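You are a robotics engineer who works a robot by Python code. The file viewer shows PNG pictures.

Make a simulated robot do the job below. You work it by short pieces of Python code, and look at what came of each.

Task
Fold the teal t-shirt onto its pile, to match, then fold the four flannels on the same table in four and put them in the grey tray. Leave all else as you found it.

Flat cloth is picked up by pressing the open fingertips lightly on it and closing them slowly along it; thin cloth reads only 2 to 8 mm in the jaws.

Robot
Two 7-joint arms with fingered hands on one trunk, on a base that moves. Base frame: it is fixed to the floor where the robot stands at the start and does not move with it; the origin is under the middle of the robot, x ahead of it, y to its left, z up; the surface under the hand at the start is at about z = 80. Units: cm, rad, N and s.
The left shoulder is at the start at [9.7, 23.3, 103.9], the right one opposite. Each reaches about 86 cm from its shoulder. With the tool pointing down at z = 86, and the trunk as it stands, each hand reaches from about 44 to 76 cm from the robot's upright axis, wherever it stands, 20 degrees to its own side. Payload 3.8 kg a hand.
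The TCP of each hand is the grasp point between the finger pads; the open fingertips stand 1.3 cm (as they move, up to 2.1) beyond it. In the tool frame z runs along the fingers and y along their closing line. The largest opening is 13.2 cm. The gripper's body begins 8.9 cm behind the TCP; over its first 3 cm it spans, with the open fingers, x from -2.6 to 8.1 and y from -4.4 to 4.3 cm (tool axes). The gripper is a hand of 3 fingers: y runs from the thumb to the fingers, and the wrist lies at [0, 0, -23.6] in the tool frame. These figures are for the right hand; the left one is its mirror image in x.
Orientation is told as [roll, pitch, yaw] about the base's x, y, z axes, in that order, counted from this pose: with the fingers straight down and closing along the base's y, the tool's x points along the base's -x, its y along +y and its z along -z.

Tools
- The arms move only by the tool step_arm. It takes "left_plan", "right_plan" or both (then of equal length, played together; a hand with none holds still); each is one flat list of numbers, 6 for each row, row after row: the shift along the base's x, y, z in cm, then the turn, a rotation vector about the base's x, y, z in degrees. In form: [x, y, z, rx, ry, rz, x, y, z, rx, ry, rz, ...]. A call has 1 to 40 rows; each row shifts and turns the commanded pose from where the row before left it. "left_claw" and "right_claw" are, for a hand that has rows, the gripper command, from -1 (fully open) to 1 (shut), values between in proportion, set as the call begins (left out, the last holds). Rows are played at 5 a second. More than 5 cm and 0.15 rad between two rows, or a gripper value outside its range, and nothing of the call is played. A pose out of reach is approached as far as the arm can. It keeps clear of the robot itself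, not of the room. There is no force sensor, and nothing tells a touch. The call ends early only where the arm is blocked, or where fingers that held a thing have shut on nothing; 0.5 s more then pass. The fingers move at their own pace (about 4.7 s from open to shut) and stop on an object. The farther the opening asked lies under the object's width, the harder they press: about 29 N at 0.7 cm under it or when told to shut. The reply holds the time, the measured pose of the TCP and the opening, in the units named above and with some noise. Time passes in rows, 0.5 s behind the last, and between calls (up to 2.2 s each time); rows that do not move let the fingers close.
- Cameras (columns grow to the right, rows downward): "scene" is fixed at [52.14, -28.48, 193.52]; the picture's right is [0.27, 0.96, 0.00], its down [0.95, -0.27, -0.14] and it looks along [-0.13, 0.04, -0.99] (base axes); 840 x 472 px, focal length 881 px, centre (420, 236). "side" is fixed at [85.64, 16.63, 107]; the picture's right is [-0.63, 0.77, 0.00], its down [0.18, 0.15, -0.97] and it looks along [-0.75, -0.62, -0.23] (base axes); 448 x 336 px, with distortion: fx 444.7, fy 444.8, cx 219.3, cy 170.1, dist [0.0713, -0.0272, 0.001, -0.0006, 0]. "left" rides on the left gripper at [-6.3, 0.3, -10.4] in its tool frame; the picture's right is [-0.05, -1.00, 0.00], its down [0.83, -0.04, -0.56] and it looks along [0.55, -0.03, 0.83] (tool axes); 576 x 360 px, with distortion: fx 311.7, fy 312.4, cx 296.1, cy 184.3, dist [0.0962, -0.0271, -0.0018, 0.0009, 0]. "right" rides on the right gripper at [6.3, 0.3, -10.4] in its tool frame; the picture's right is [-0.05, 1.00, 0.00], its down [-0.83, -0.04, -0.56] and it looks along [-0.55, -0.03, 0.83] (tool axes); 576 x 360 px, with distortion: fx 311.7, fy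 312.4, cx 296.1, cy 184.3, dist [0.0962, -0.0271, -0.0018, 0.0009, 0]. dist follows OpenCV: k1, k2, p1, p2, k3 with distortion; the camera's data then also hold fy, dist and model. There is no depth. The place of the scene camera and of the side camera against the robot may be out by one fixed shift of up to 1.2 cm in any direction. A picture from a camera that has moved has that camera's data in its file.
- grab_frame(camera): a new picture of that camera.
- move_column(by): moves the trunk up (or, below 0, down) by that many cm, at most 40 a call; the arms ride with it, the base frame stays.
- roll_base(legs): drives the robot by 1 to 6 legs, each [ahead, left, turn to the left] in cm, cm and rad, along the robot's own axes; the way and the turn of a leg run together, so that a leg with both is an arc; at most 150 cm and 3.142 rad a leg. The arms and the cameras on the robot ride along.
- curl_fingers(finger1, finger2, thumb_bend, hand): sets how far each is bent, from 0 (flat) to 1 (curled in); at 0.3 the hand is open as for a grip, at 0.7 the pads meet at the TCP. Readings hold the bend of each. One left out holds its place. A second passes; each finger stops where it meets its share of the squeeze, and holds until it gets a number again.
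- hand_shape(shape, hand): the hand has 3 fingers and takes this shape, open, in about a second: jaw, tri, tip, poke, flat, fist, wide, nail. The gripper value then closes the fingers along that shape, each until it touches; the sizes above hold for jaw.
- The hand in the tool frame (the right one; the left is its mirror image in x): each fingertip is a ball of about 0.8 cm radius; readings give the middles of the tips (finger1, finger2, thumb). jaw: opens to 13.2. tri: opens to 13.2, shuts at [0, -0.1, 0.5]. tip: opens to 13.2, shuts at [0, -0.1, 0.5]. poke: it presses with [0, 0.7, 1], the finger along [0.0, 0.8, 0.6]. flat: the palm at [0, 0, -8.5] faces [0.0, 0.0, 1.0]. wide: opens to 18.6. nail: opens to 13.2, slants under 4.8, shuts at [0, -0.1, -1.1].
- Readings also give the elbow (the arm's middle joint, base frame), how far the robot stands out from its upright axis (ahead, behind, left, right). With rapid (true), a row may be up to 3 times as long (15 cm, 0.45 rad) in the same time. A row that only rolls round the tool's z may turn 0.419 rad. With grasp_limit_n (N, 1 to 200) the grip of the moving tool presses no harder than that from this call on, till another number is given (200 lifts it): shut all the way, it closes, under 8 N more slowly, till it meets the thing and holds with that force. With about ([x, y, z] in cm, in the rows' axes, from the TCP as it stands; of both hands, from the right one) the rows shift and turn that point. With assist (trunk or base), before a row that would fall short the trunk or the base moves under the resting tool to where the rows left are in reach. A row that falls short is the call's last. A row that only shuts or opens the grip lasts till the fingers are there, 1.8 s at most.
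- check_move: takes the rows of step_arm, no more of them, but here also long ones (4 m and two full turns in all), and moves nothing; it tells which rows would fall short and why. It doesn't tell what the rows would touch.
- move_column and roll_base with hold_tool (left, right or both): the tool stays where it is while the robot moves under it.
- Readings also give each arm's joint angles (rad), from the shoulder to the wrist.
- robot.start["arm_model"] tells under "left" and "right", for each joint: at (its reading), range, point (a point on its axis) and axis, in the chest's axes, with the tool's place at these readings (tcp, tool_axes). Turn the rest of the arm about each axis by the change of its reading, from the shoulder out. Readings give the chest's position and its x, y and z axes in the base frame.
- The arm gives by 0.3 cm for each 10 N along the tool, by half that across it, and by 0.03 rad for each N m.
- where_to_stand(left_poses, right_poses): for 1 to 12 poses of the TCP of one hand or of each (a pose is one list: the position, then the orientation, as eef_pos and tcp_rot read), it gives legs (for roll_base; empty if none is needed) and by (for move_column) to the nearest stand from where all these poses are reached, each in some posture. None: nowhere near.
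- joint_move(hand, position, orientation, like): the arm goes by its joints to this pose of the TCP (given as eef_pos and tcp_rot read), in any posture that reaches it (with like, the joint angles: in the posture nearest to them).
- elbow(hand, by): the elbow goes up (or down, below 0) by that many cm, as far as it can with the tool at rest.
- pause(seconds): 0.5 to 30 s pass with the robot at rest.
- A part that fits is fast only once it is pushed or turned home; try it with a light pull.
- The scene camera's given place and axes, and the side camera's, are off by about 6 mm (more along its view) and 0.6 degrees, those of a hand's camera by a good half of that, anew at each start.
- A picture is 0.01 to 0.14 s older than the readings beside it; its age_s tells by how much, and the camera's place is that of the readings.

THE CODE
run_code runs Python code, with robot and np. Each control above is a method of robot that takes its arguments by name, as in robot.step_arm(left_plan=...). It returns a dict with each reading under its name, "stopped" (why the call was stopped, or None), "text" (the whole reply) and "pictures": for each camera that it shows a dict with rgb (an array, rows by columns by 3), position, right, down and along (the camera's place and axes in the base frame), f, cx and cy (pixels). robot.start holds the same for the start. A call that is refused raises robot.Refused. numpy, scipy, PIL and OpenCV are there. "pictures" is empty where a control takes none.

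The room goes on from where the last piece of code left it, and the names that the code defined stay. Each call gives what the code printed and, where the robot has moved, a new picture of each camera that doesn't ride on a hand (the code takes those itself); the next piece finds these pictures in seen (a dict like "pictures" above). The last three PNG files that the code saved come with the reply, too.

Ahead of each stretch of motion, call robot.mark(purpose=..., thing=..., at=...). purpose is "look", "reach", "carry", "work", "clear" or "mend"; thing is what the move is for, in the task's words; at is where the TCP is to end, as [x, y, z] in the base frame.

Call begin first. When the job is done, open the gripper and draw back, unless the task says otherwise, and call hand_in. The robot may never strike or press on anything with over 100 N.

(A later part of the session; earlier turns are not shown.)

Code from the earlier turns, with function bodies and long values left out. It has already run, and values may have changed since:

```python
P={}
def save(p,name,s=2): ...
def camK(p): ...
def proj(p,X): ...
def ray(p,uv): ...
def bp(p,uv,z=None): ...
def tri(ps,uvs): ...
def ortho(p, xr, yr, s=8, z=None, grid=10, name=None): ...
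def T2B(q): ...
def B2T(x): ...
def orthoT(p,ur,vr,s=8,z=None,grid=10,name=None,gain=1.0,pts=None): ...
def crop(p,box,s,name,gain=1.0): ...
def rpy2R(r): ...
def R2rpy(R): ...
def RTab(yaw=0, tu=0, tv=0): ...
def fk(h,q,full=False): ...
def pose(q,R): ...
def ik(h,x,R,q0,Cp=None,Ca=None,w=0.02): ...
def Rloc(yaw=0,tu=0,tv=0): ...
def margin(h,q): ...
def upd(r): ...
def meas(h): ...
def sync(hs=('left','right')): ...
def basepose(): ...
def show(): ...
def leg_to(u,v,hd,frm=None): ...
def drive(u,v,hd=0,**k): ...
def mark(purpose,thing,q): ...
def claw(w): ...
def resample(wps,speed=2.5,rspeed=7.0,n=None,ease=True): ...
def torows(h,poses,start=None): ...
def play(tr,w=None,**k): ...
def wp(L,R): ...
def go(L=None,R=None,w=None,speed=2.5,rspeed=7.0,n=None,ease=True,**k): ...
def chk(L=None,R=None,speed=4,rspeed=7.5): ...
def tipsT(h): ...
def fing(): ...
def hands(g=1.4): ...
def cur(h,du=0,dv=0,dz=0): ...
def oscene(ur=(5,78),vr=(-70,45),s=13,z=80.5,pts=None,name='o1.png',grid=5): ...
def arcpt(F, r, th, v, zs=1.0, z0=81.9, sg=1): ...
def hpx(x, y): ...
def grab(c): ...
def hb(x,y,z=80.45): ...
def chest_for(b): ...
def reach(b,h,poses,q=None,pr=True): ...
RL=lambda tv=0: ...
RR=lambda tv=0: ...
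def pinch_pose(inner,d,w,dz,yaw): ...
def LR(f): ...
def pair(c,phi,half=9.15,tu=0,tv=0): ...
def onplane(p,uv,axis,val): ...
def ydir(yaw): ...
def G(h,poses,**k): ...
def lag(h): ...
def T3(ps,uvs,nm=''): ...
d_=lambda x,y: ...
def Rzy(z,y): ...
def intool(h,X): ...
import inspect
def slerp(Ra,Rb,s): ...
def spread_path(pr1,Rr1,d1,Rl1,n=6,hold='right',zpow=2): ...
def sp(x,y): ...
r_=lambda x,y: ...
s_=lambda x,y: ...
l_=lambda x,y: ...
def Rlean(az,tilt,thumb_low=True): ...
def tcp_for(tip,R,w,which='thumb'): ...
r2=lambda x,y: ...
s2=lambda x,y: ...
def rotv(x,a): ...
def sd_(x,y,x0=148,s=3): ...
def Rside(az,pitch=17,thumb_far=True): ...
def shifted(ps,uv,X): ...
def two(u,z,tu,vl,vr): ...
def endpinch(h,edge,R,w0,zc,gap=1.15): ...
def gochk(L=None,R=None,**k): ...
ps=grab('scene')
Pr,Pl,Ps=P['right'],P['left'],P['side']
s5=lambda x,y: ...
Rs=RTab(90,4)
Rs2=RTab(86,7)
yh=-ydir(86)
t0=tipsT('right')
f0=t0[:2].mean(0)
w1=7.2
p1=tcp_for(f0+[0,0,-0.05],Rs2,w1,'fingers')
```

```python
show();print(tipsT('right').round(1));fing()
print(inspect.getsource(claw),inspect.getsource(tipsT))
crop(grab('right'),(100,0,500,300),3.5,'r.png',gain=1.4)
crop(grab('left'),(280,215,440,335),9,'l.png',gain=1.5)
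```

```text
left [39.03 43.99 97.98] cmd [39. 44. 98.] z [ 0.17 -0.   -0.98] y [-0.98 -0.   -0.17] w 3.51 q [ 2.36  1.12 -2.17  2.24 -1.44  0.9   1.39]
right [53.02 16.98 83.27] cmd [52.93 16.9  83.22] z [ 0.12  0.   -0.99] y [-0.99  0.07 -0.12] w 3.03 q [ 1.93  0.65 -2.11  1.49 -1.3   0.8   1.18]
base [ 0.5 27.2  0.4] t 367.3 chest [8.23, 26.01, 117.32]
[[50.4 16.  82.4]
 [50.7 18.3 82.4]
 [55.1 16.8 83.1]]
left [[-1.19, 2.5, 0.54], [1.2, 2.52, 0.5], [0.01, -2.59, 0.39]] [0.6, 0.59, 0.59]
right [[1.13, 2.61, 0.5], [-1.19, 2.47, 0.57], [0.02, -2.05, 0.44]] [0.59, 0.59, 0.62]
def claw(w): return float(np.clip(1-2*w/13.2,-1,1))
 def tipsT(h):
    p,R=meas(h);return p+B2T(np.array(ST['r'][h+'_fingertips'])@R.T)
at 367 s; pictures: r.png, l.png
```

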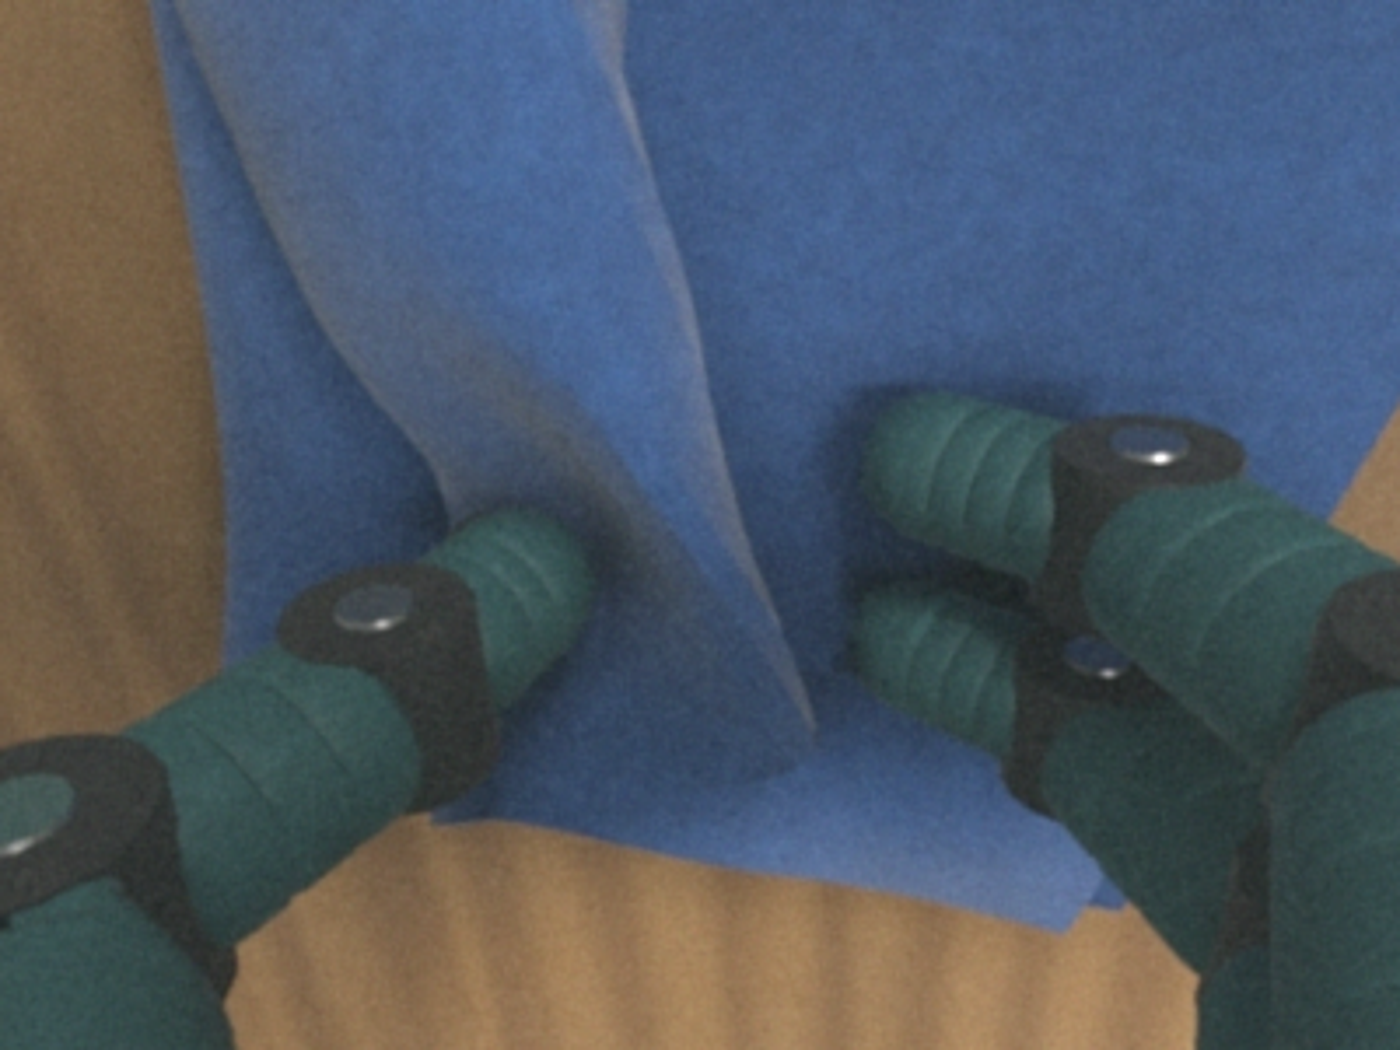

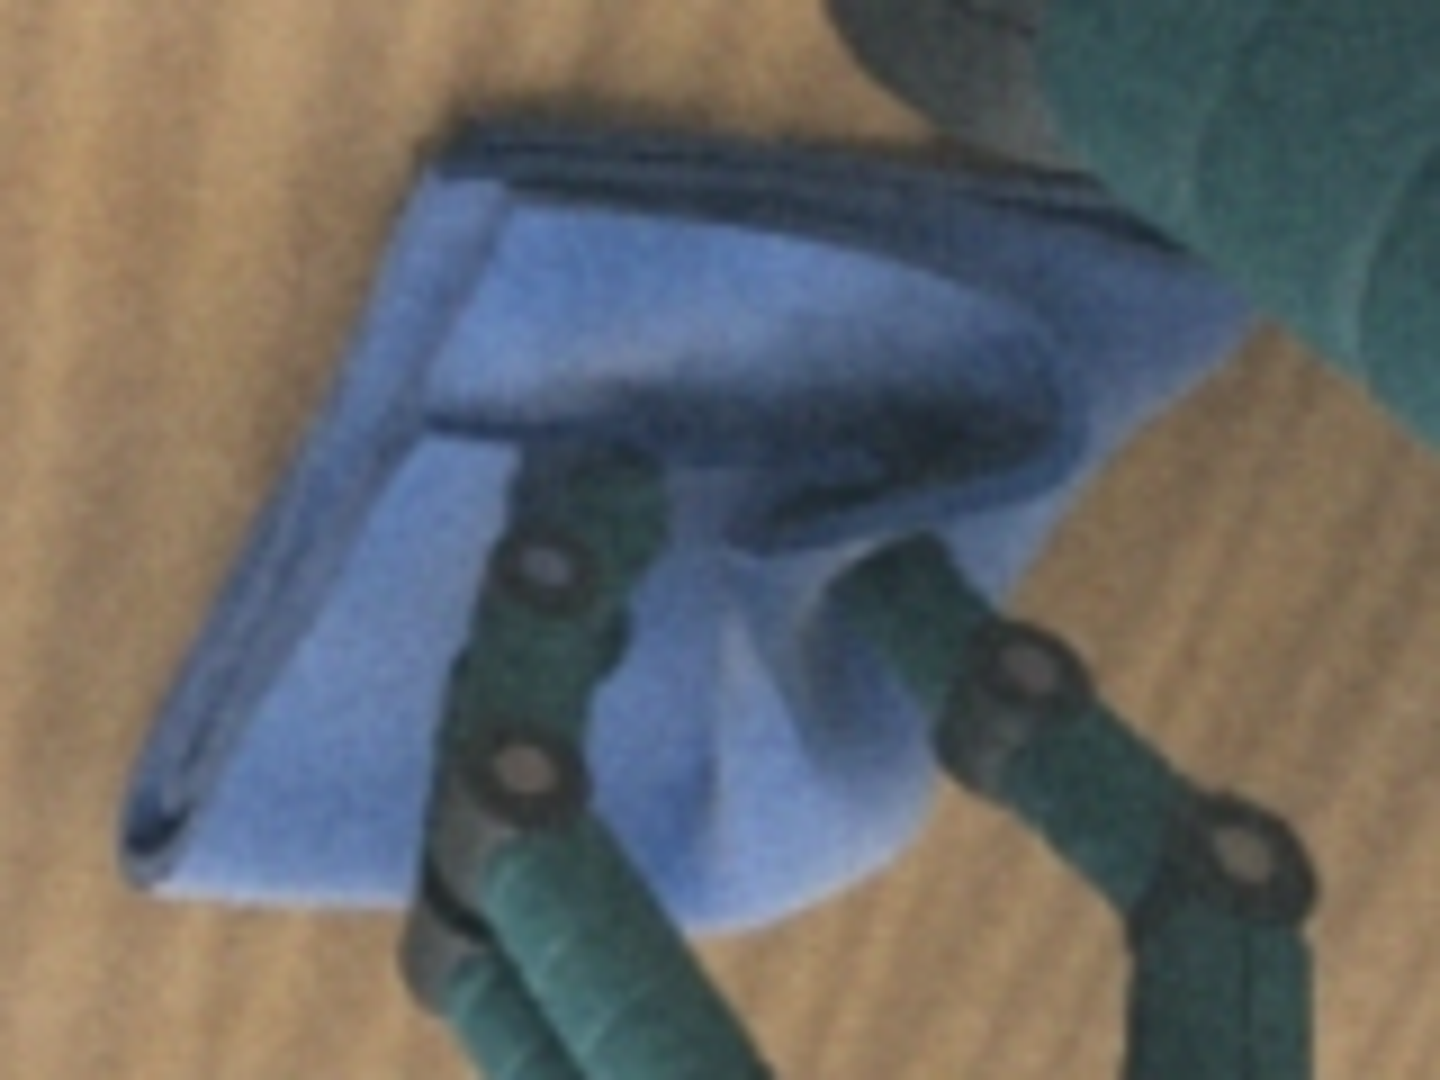

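```python
Rs3=RTab(86,30);w1=6.0
def fpose(f,R,w): return (tcp_for(f,R,w,'fingers'),R)
mark('mend','blue flannel',tcp_for((61,16.6,84.8),Rs3,w1,'fingers'))
gochk(R=[fpose((50.3,17.3,82.9),RTab(86,18),4.3),fpose((50.3,17.5,82.9),Rs3,w1)],w=w1,n=6,ease=False)
print(tipsT('right').round(1))
crop(grab('left'),(280,215,440,335),9,'l.png',gain=1.5)
crop(grab('right'),(100,0,500,300),3.5,'r.png',gain=1.4)
```

```text
every row is in reach
right fingertips at the last pose, as now bent (base frame): [[53.9, -1.0, 83.4], [55.0, 1.1, 83.4], [58.1, -1.5, 85.9]]
[[50.3 16.5 82.9]
 [50.6 18.9 82.9]
 [57.  17.2 86.9]]
at 369 s; pictures: scene, side, l.png, r.png
```

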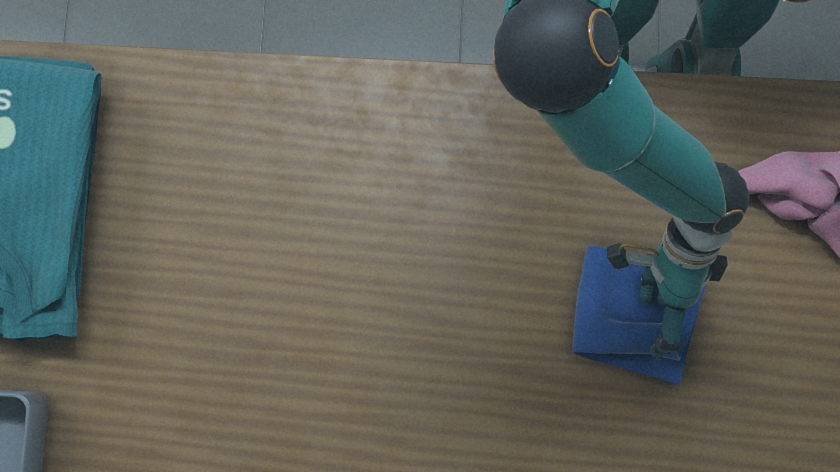

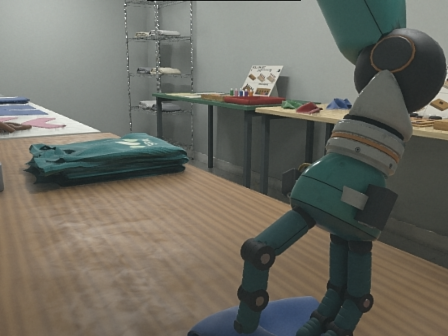

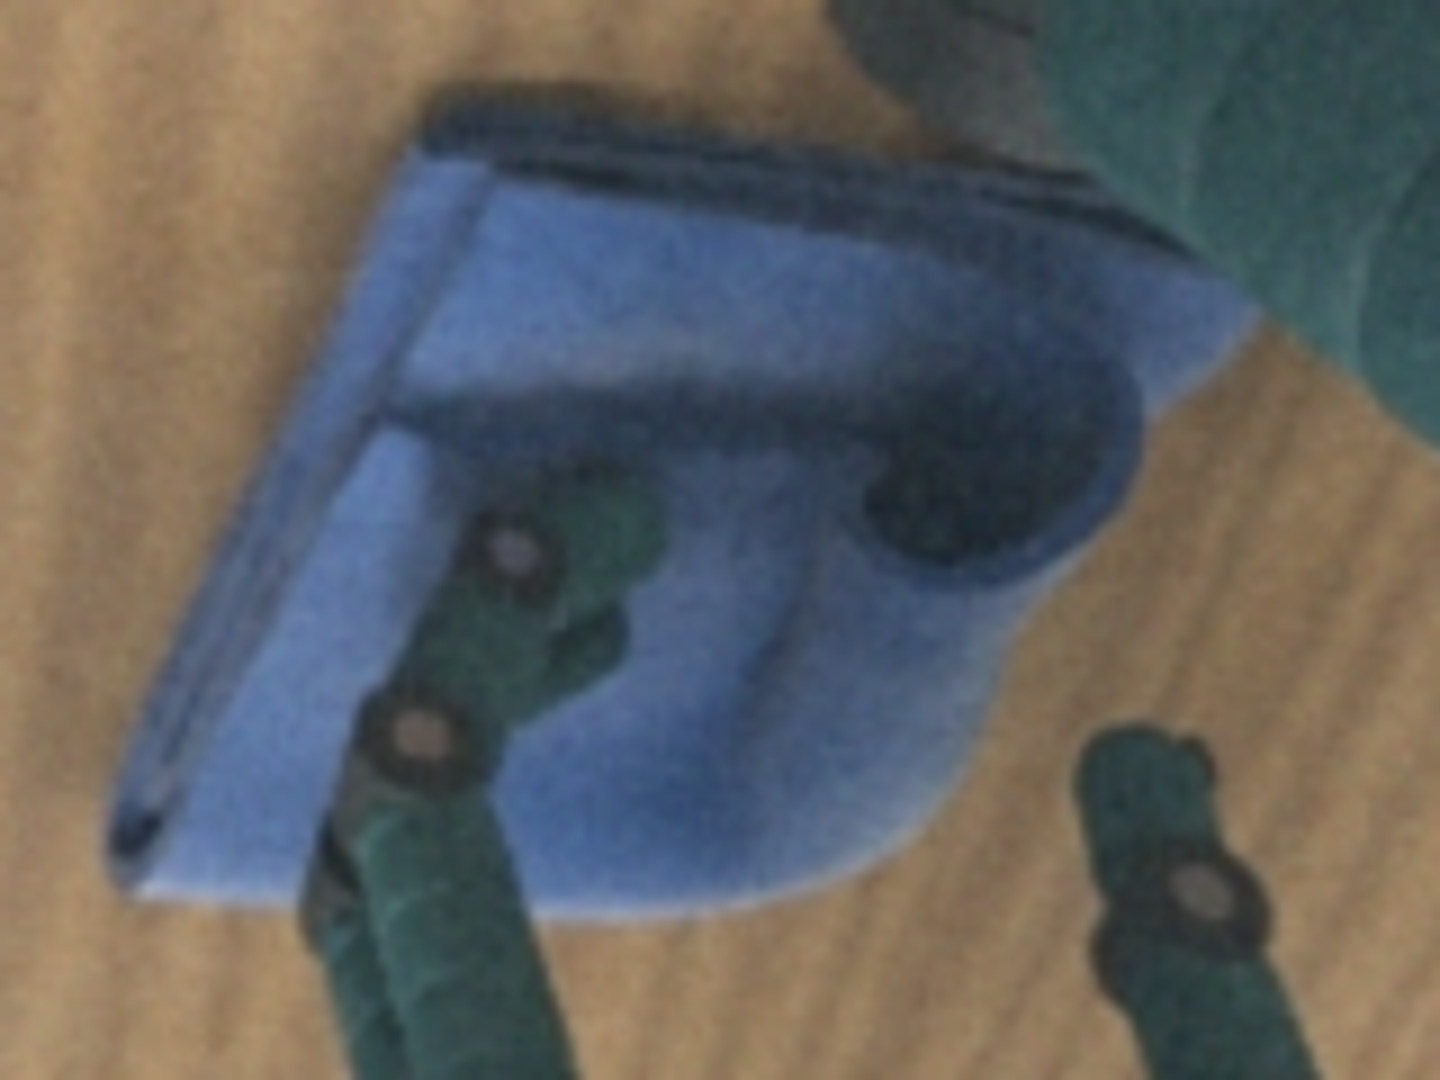

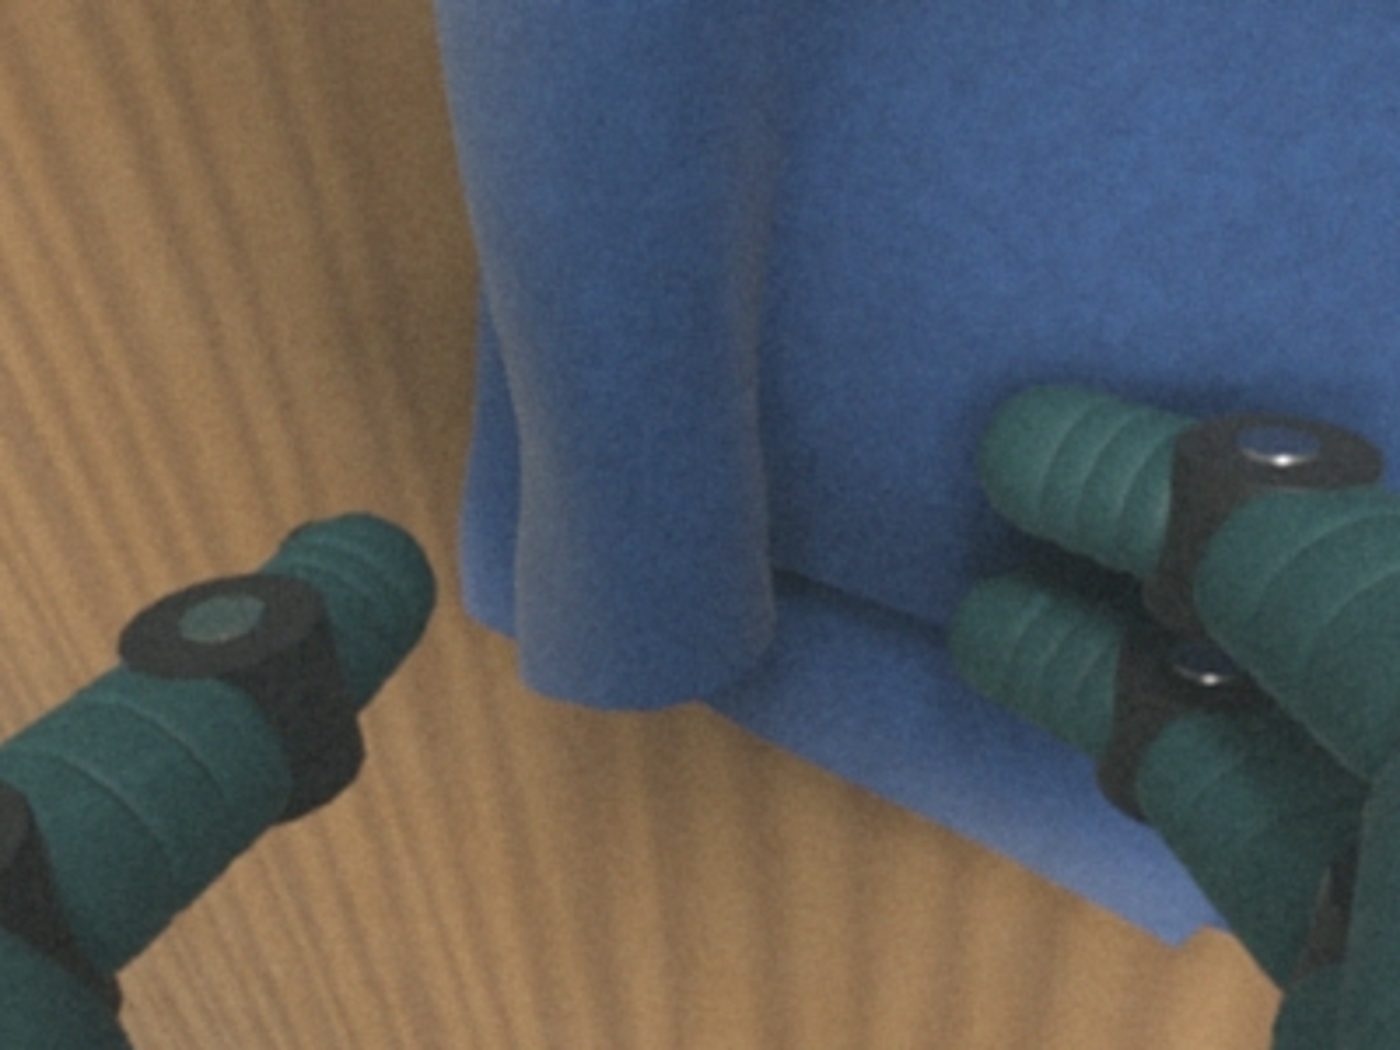

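```python
path=[fpose(f,Rs3,w1) for f in ((53.6,17.3,82.8),(54.9,17.1,84.2),(57,16.8,85.4),(60,16.4,85.2),(62,16.1,84.8))]
gochk(R=path,speed=1.1)
print(tipsT('right').round(1))
crop(grab('left'),(280,215,440,335),9,'l.png',gain=1.5)
oscene((35,65),(-5,30),28,z=81.5)
```

```text
every row is in reach
right fingertips at the last pose, as now bent (base frame): [[63.6, -5.7, 84.7], [64.7, -3.5, 84.7], [70.2, -7.2, 88.6]]
[[62.1 15.  84.8]
 [62.4 17.4 84.8]
 [68.8 15.7 88.7]]
at 372 s; pictures: scene, side, l.png, o1.png
```

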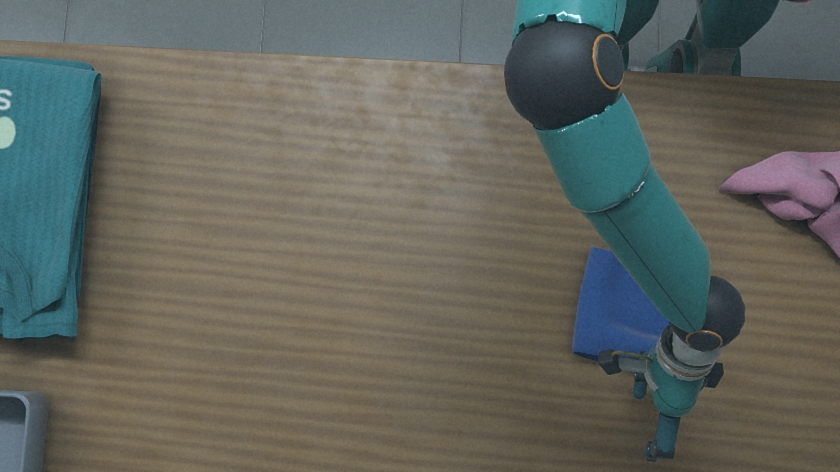

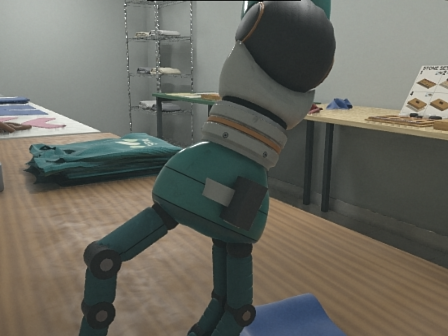

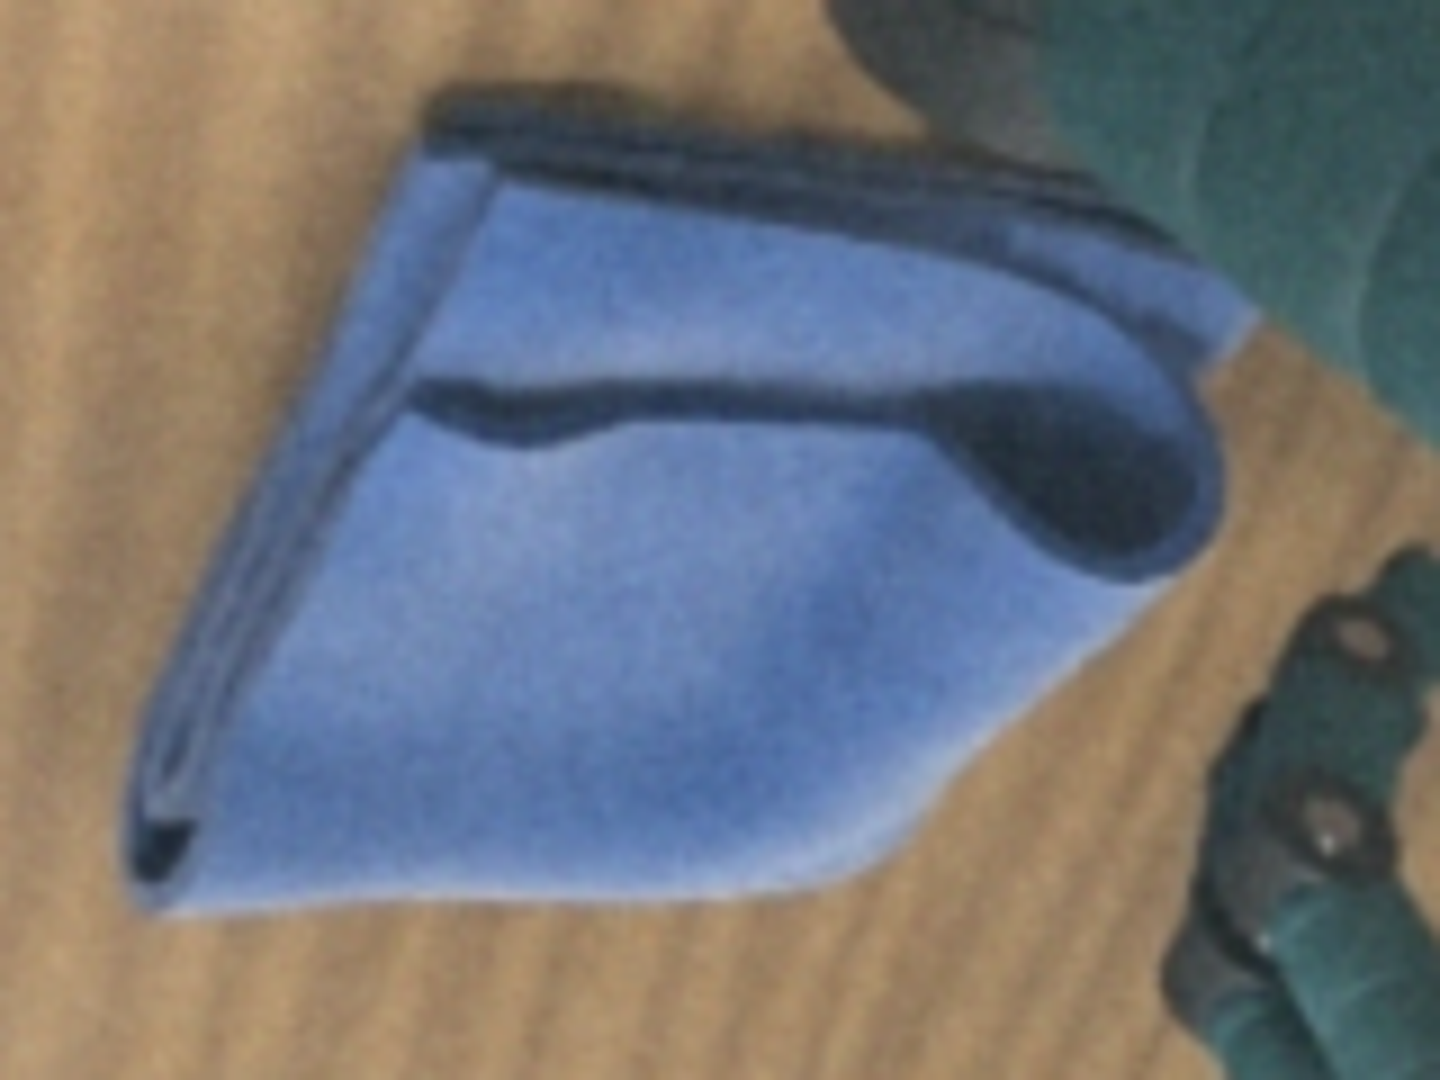

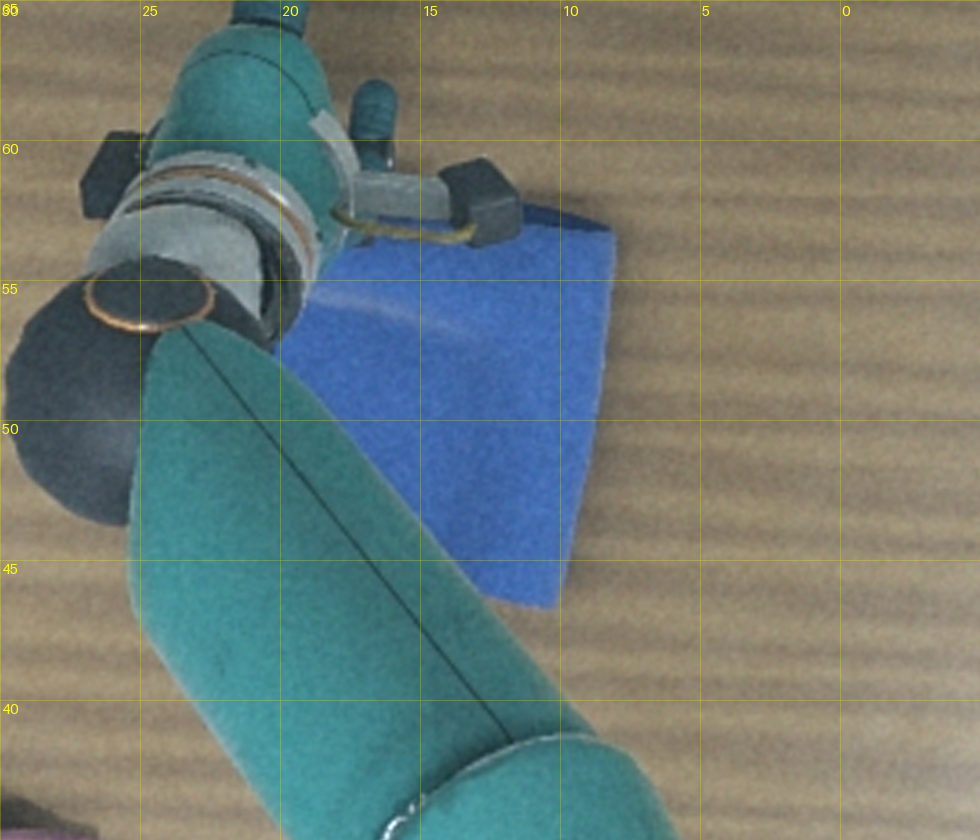

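```python
Rp=[((62,13,93),RTab(88,25,10)),((52,6,101),slerp(RTab(88,25),Rside(90),.65)),((43,2,104),Rside(90))]
Lp=[(38,46.5,97),(37,49,95.5),((35.5,52,93),RTab(90,8))]
mark('reach','pink flannel',Lp[-1][0])
gochk(Lp,Rp,w={'right':3.6},speed=2.8,rspeed=7.5)
show();hands()
oscene((35,65),(-5,30),28,z=81.5)
orthoT(P['left'],(22,52),(25,60),28,81,name='l.png')
```

```text
every row is in reach
left fingertips at the last pose, as now bent (base frame): [[48.4, 39.7, 92.1], [47.6, 37.5, 92.1], [52.8, 37.0, 92.9]]
right fingertips at the last pose, as now bent (base frame): [[38.0, -10.5, 102.7], [38.3, -9.8, 104.9], [45.3, -12.7, 103.8]]
left [35.45 51.99 92.94] cmd [35.5 52.  93. ] z [ 0.14 -0.01 -0.99] y [-0.99  0.   -0.14] w 3.51 q [ 2.17  1.4  -2.19  2.38 -1.68  0.94  1.32]
right [ 43.11   2.1  104.  ] cmd [ 43.   2. 104.] z [ 0.    0.96 -0.29] y [-1.  0. -0.] w 3.6 q [ 1.2   1.6  -1.32  1.64 -0.05  1.17 -0.29]
base [ 0.5 27.3  0.4] t 375.9 chest [8.24, 26.01, 117.31]
at 376 s; pictures: scene, side, hands.png, o1.png, l.png
```

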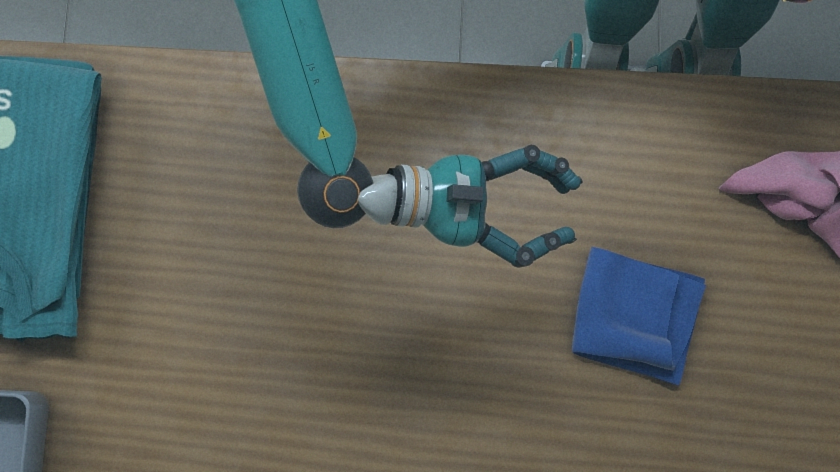

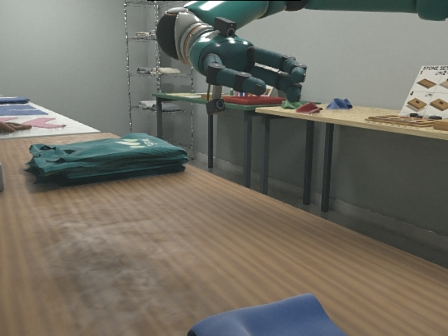

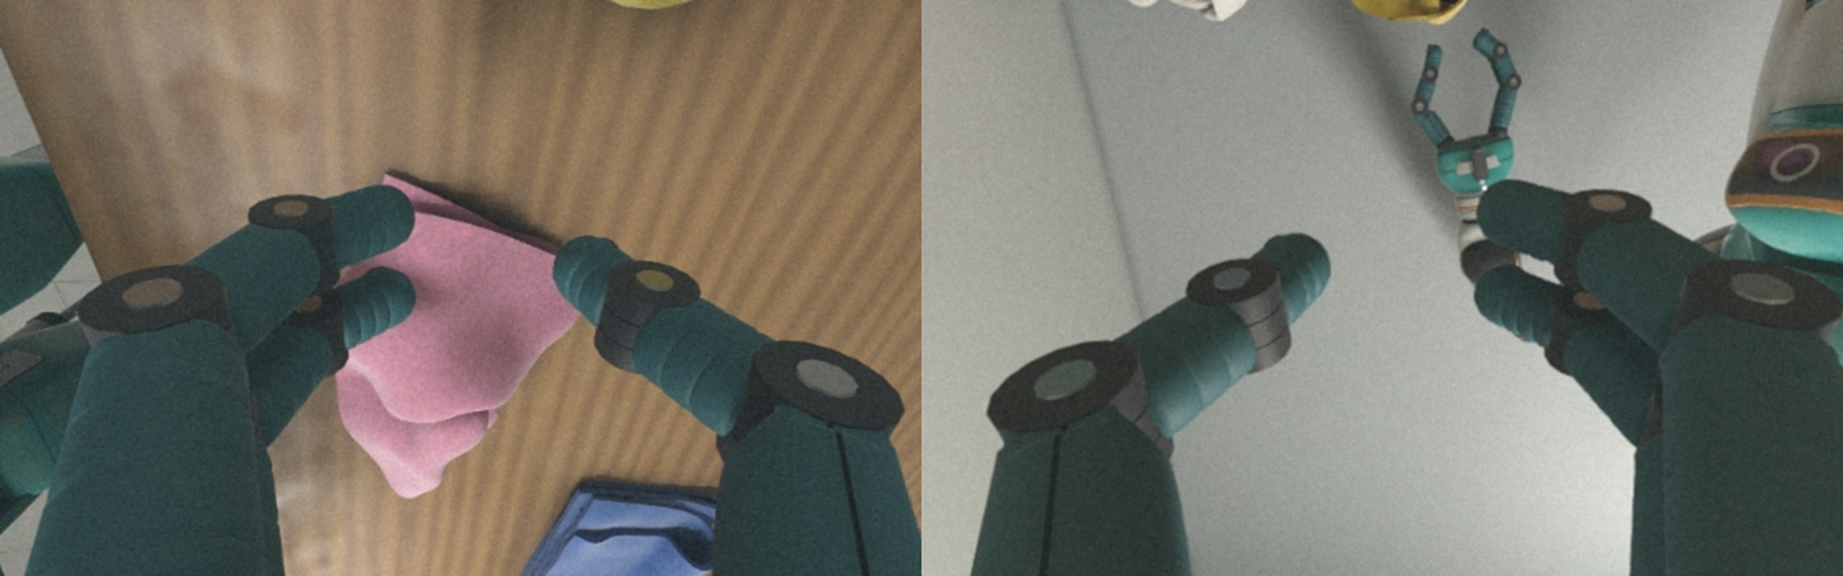

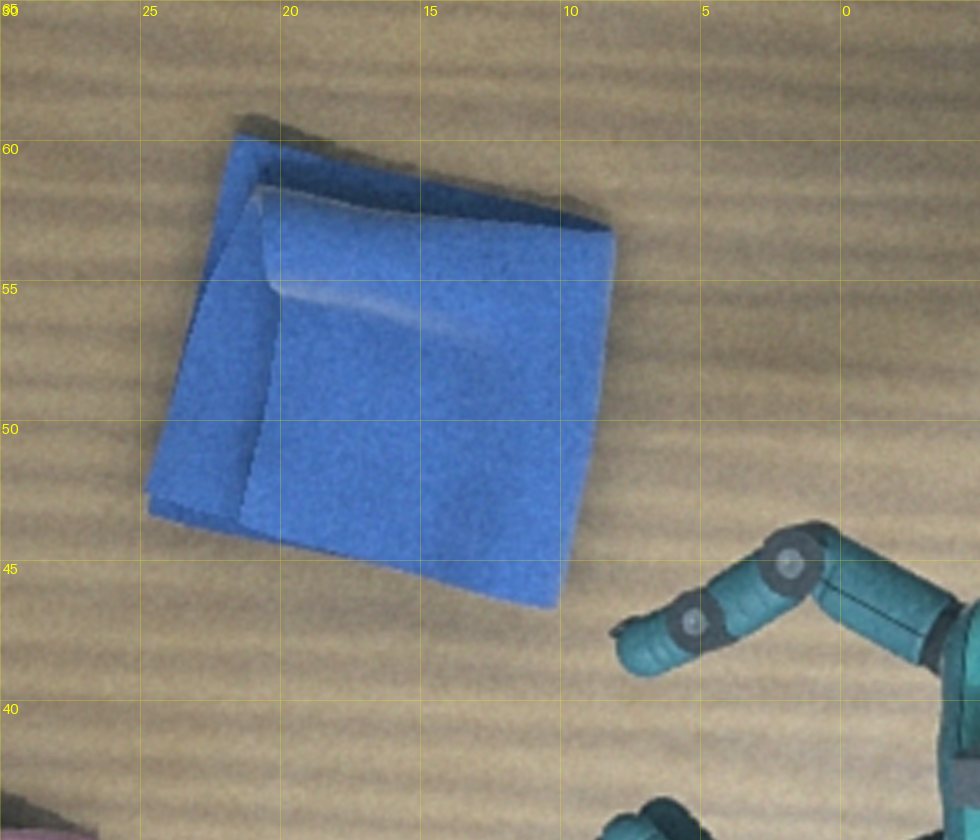

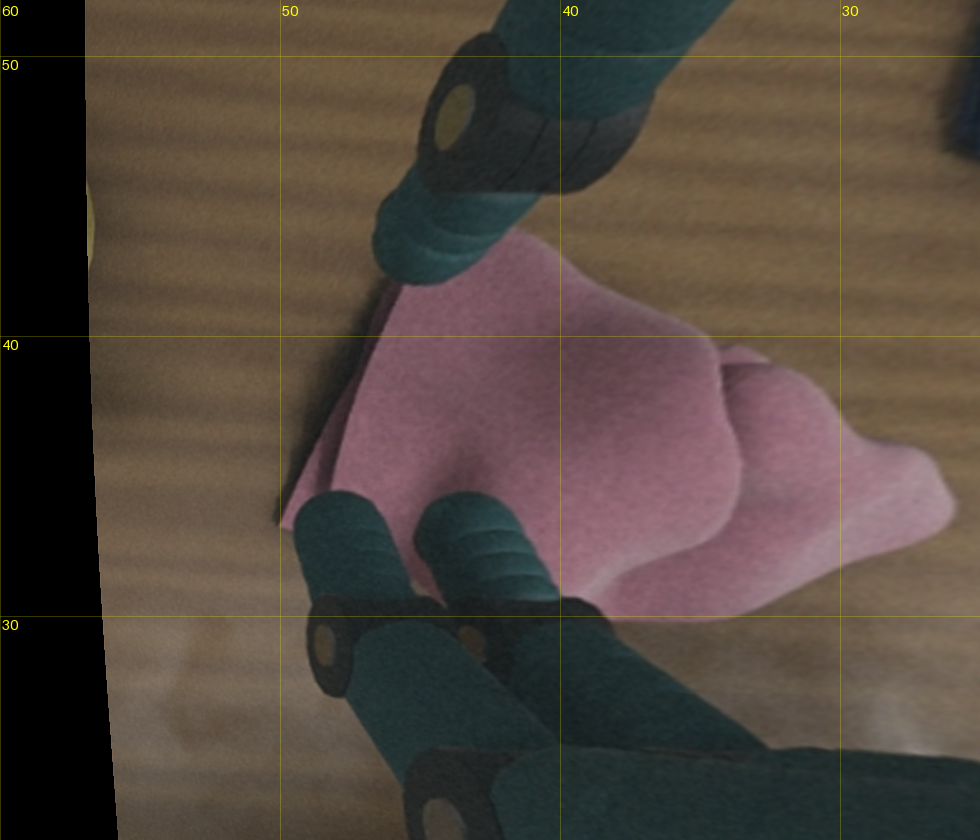

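```python
def Rout(az,tilt,outer='thumb'):
    """closing line along the outward azimuth az; the outer tip is lower by the tilt"""
    return Rlean(az+180,tilt,thumb_low=(outer=='thumb'))
Rk=Rout(69,7,'thumb')
print(B2T(Rk[:,1]),B2T(Rk[:,2]))
e=np.array([34.9,47.6]);n_=np.array([np.cos(np.radians(69)),np.sin(np.radians(69))])
pre=tcp_for([*(e+1.3*n_),85.0],Rk,3.5);print(pre)
mark('reach','pink flannel',pre)
gochk(L=[(pre,Rk)],speed=2.2,rspeed=7.5)
show();hands()
orthoT(P['left'],(26,48),(36,56),45,81.2,name='l.png')
```

```text
[-0.35569673 -0.92662166  0.12186934] [-0.04367407 -0.11377483 -0.99254615]
[34.478505   46.501968   85.75741259]
every row is in reach
left fingertips at the last pose, as now bent (base frame): [[45.0, 31.7, 85.6], [46.9, 30.2, 85.6], [49.2, 34.9, 85.0]]
left [34.52 46.46 85.72] cmd [34.48 46.5  85.76] z [-0.04 -0.11 -0.99] y [-0.36 -0.93  0.12] w 3.51 q [ 1.96  1.16 -2.13  2.21 -1.56  0.78  2.5 ]
right [ 43.13   2.1  104.  ] cmd [ 43.   2. 104.] z [ 0.    0.96 -0.29] y [-1. -0. -0.] w 3.6 q [ 1.24  1.6  -1.36  1.65 -0.04  1.17 -0.3 ]
base [ 0.5 27.3  0.4] t 378.7 chest [8.3, 25.98, 117.23]
at 379 s; pictures: scene, side, hands.png, l.png
```

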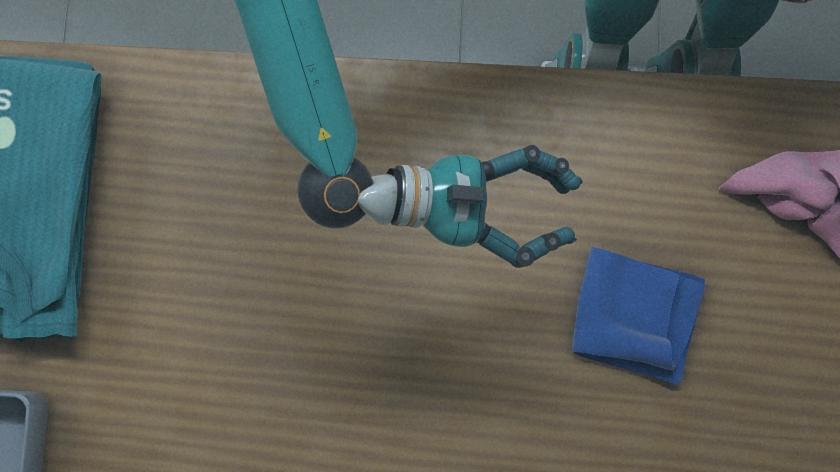

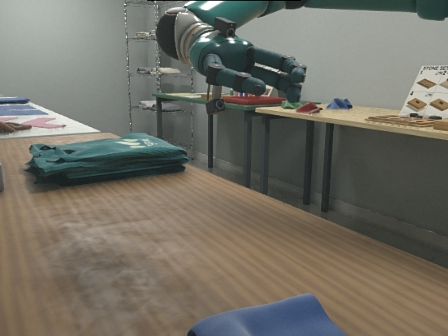

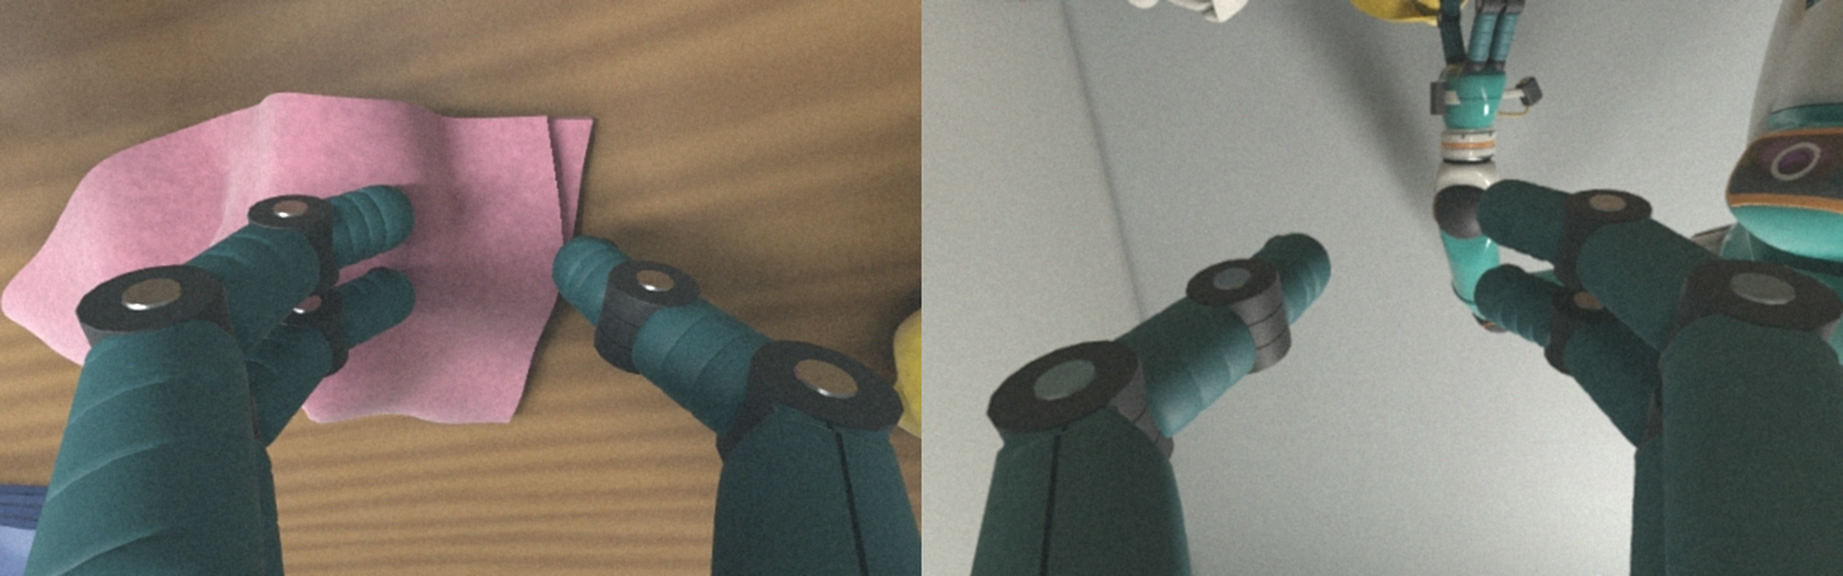

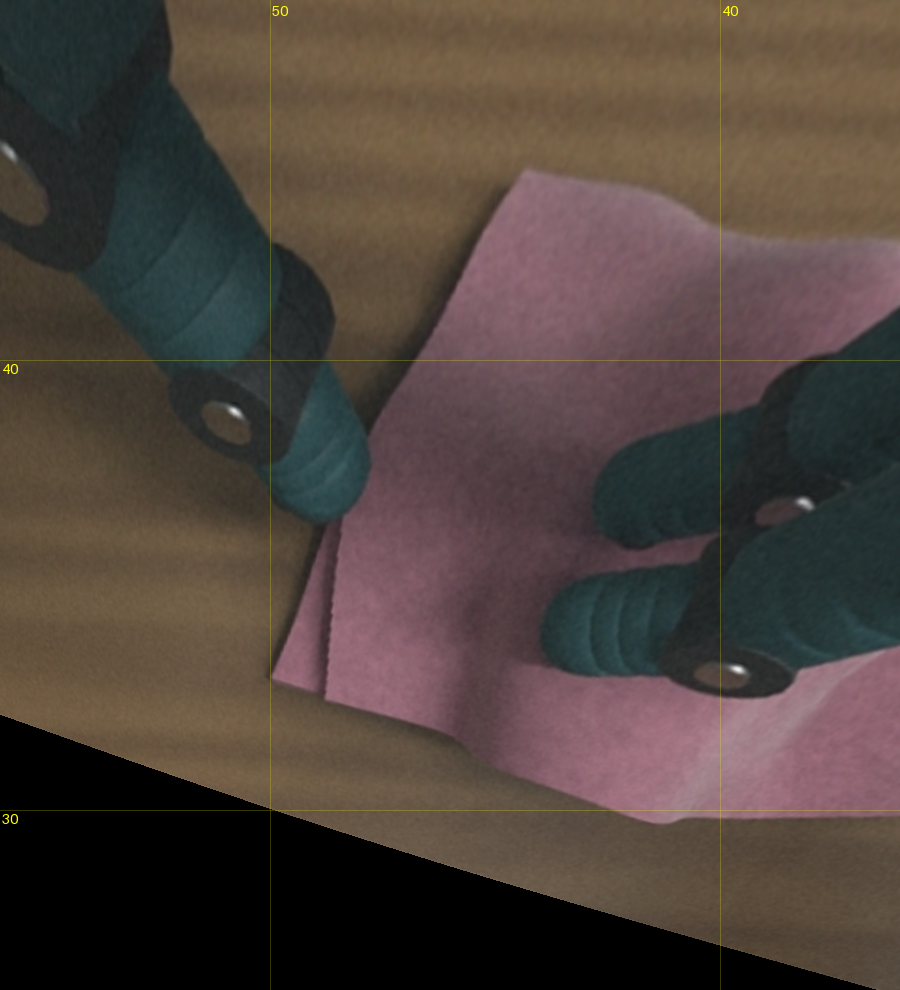

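```python
Rk=Rout(78,22,'thumb');n_=np.array([np.cos(np.radians(78)),np.sin(np.radians(78)),0]);e=np.array([34.2,48.65,0])
a0=tcp_for(e+1.7*n_+[0,0,82.6],Rk,3.5);a1=tcp_for(e+1.3*n_+[0,0,81.35],Rk,3.5);a2=tcp_for(e-0.5*n_+[0,0,81.35],Rk,3.5)
mark('reach','pink flannel',a2)
gochk(L=[(a0,Rk),a1,a2],speed=1.2)
print(lag('left'),tipsT('left').round(1))
crop(grab('left'),(100,30,500,330),3.5,'l.png',gain=1.3)
crop(grab('right'),(280,0,420,80),8,'r.png',gain=1.3)
```

```text
every row is in reach
left fingertips at the last pose, as now bent (base frame): [[44.3, 31.2, 83.1], [46.3, 30.0, 83.1], [47.7, 34.7, 81.3]]
0.02 [[31.9 43.7 83.2]
 [34.3 43.2 83.2]
 [34.1 48.2 81.4]]
at 381 s; pictures: scene, side, l.png, r.png
```

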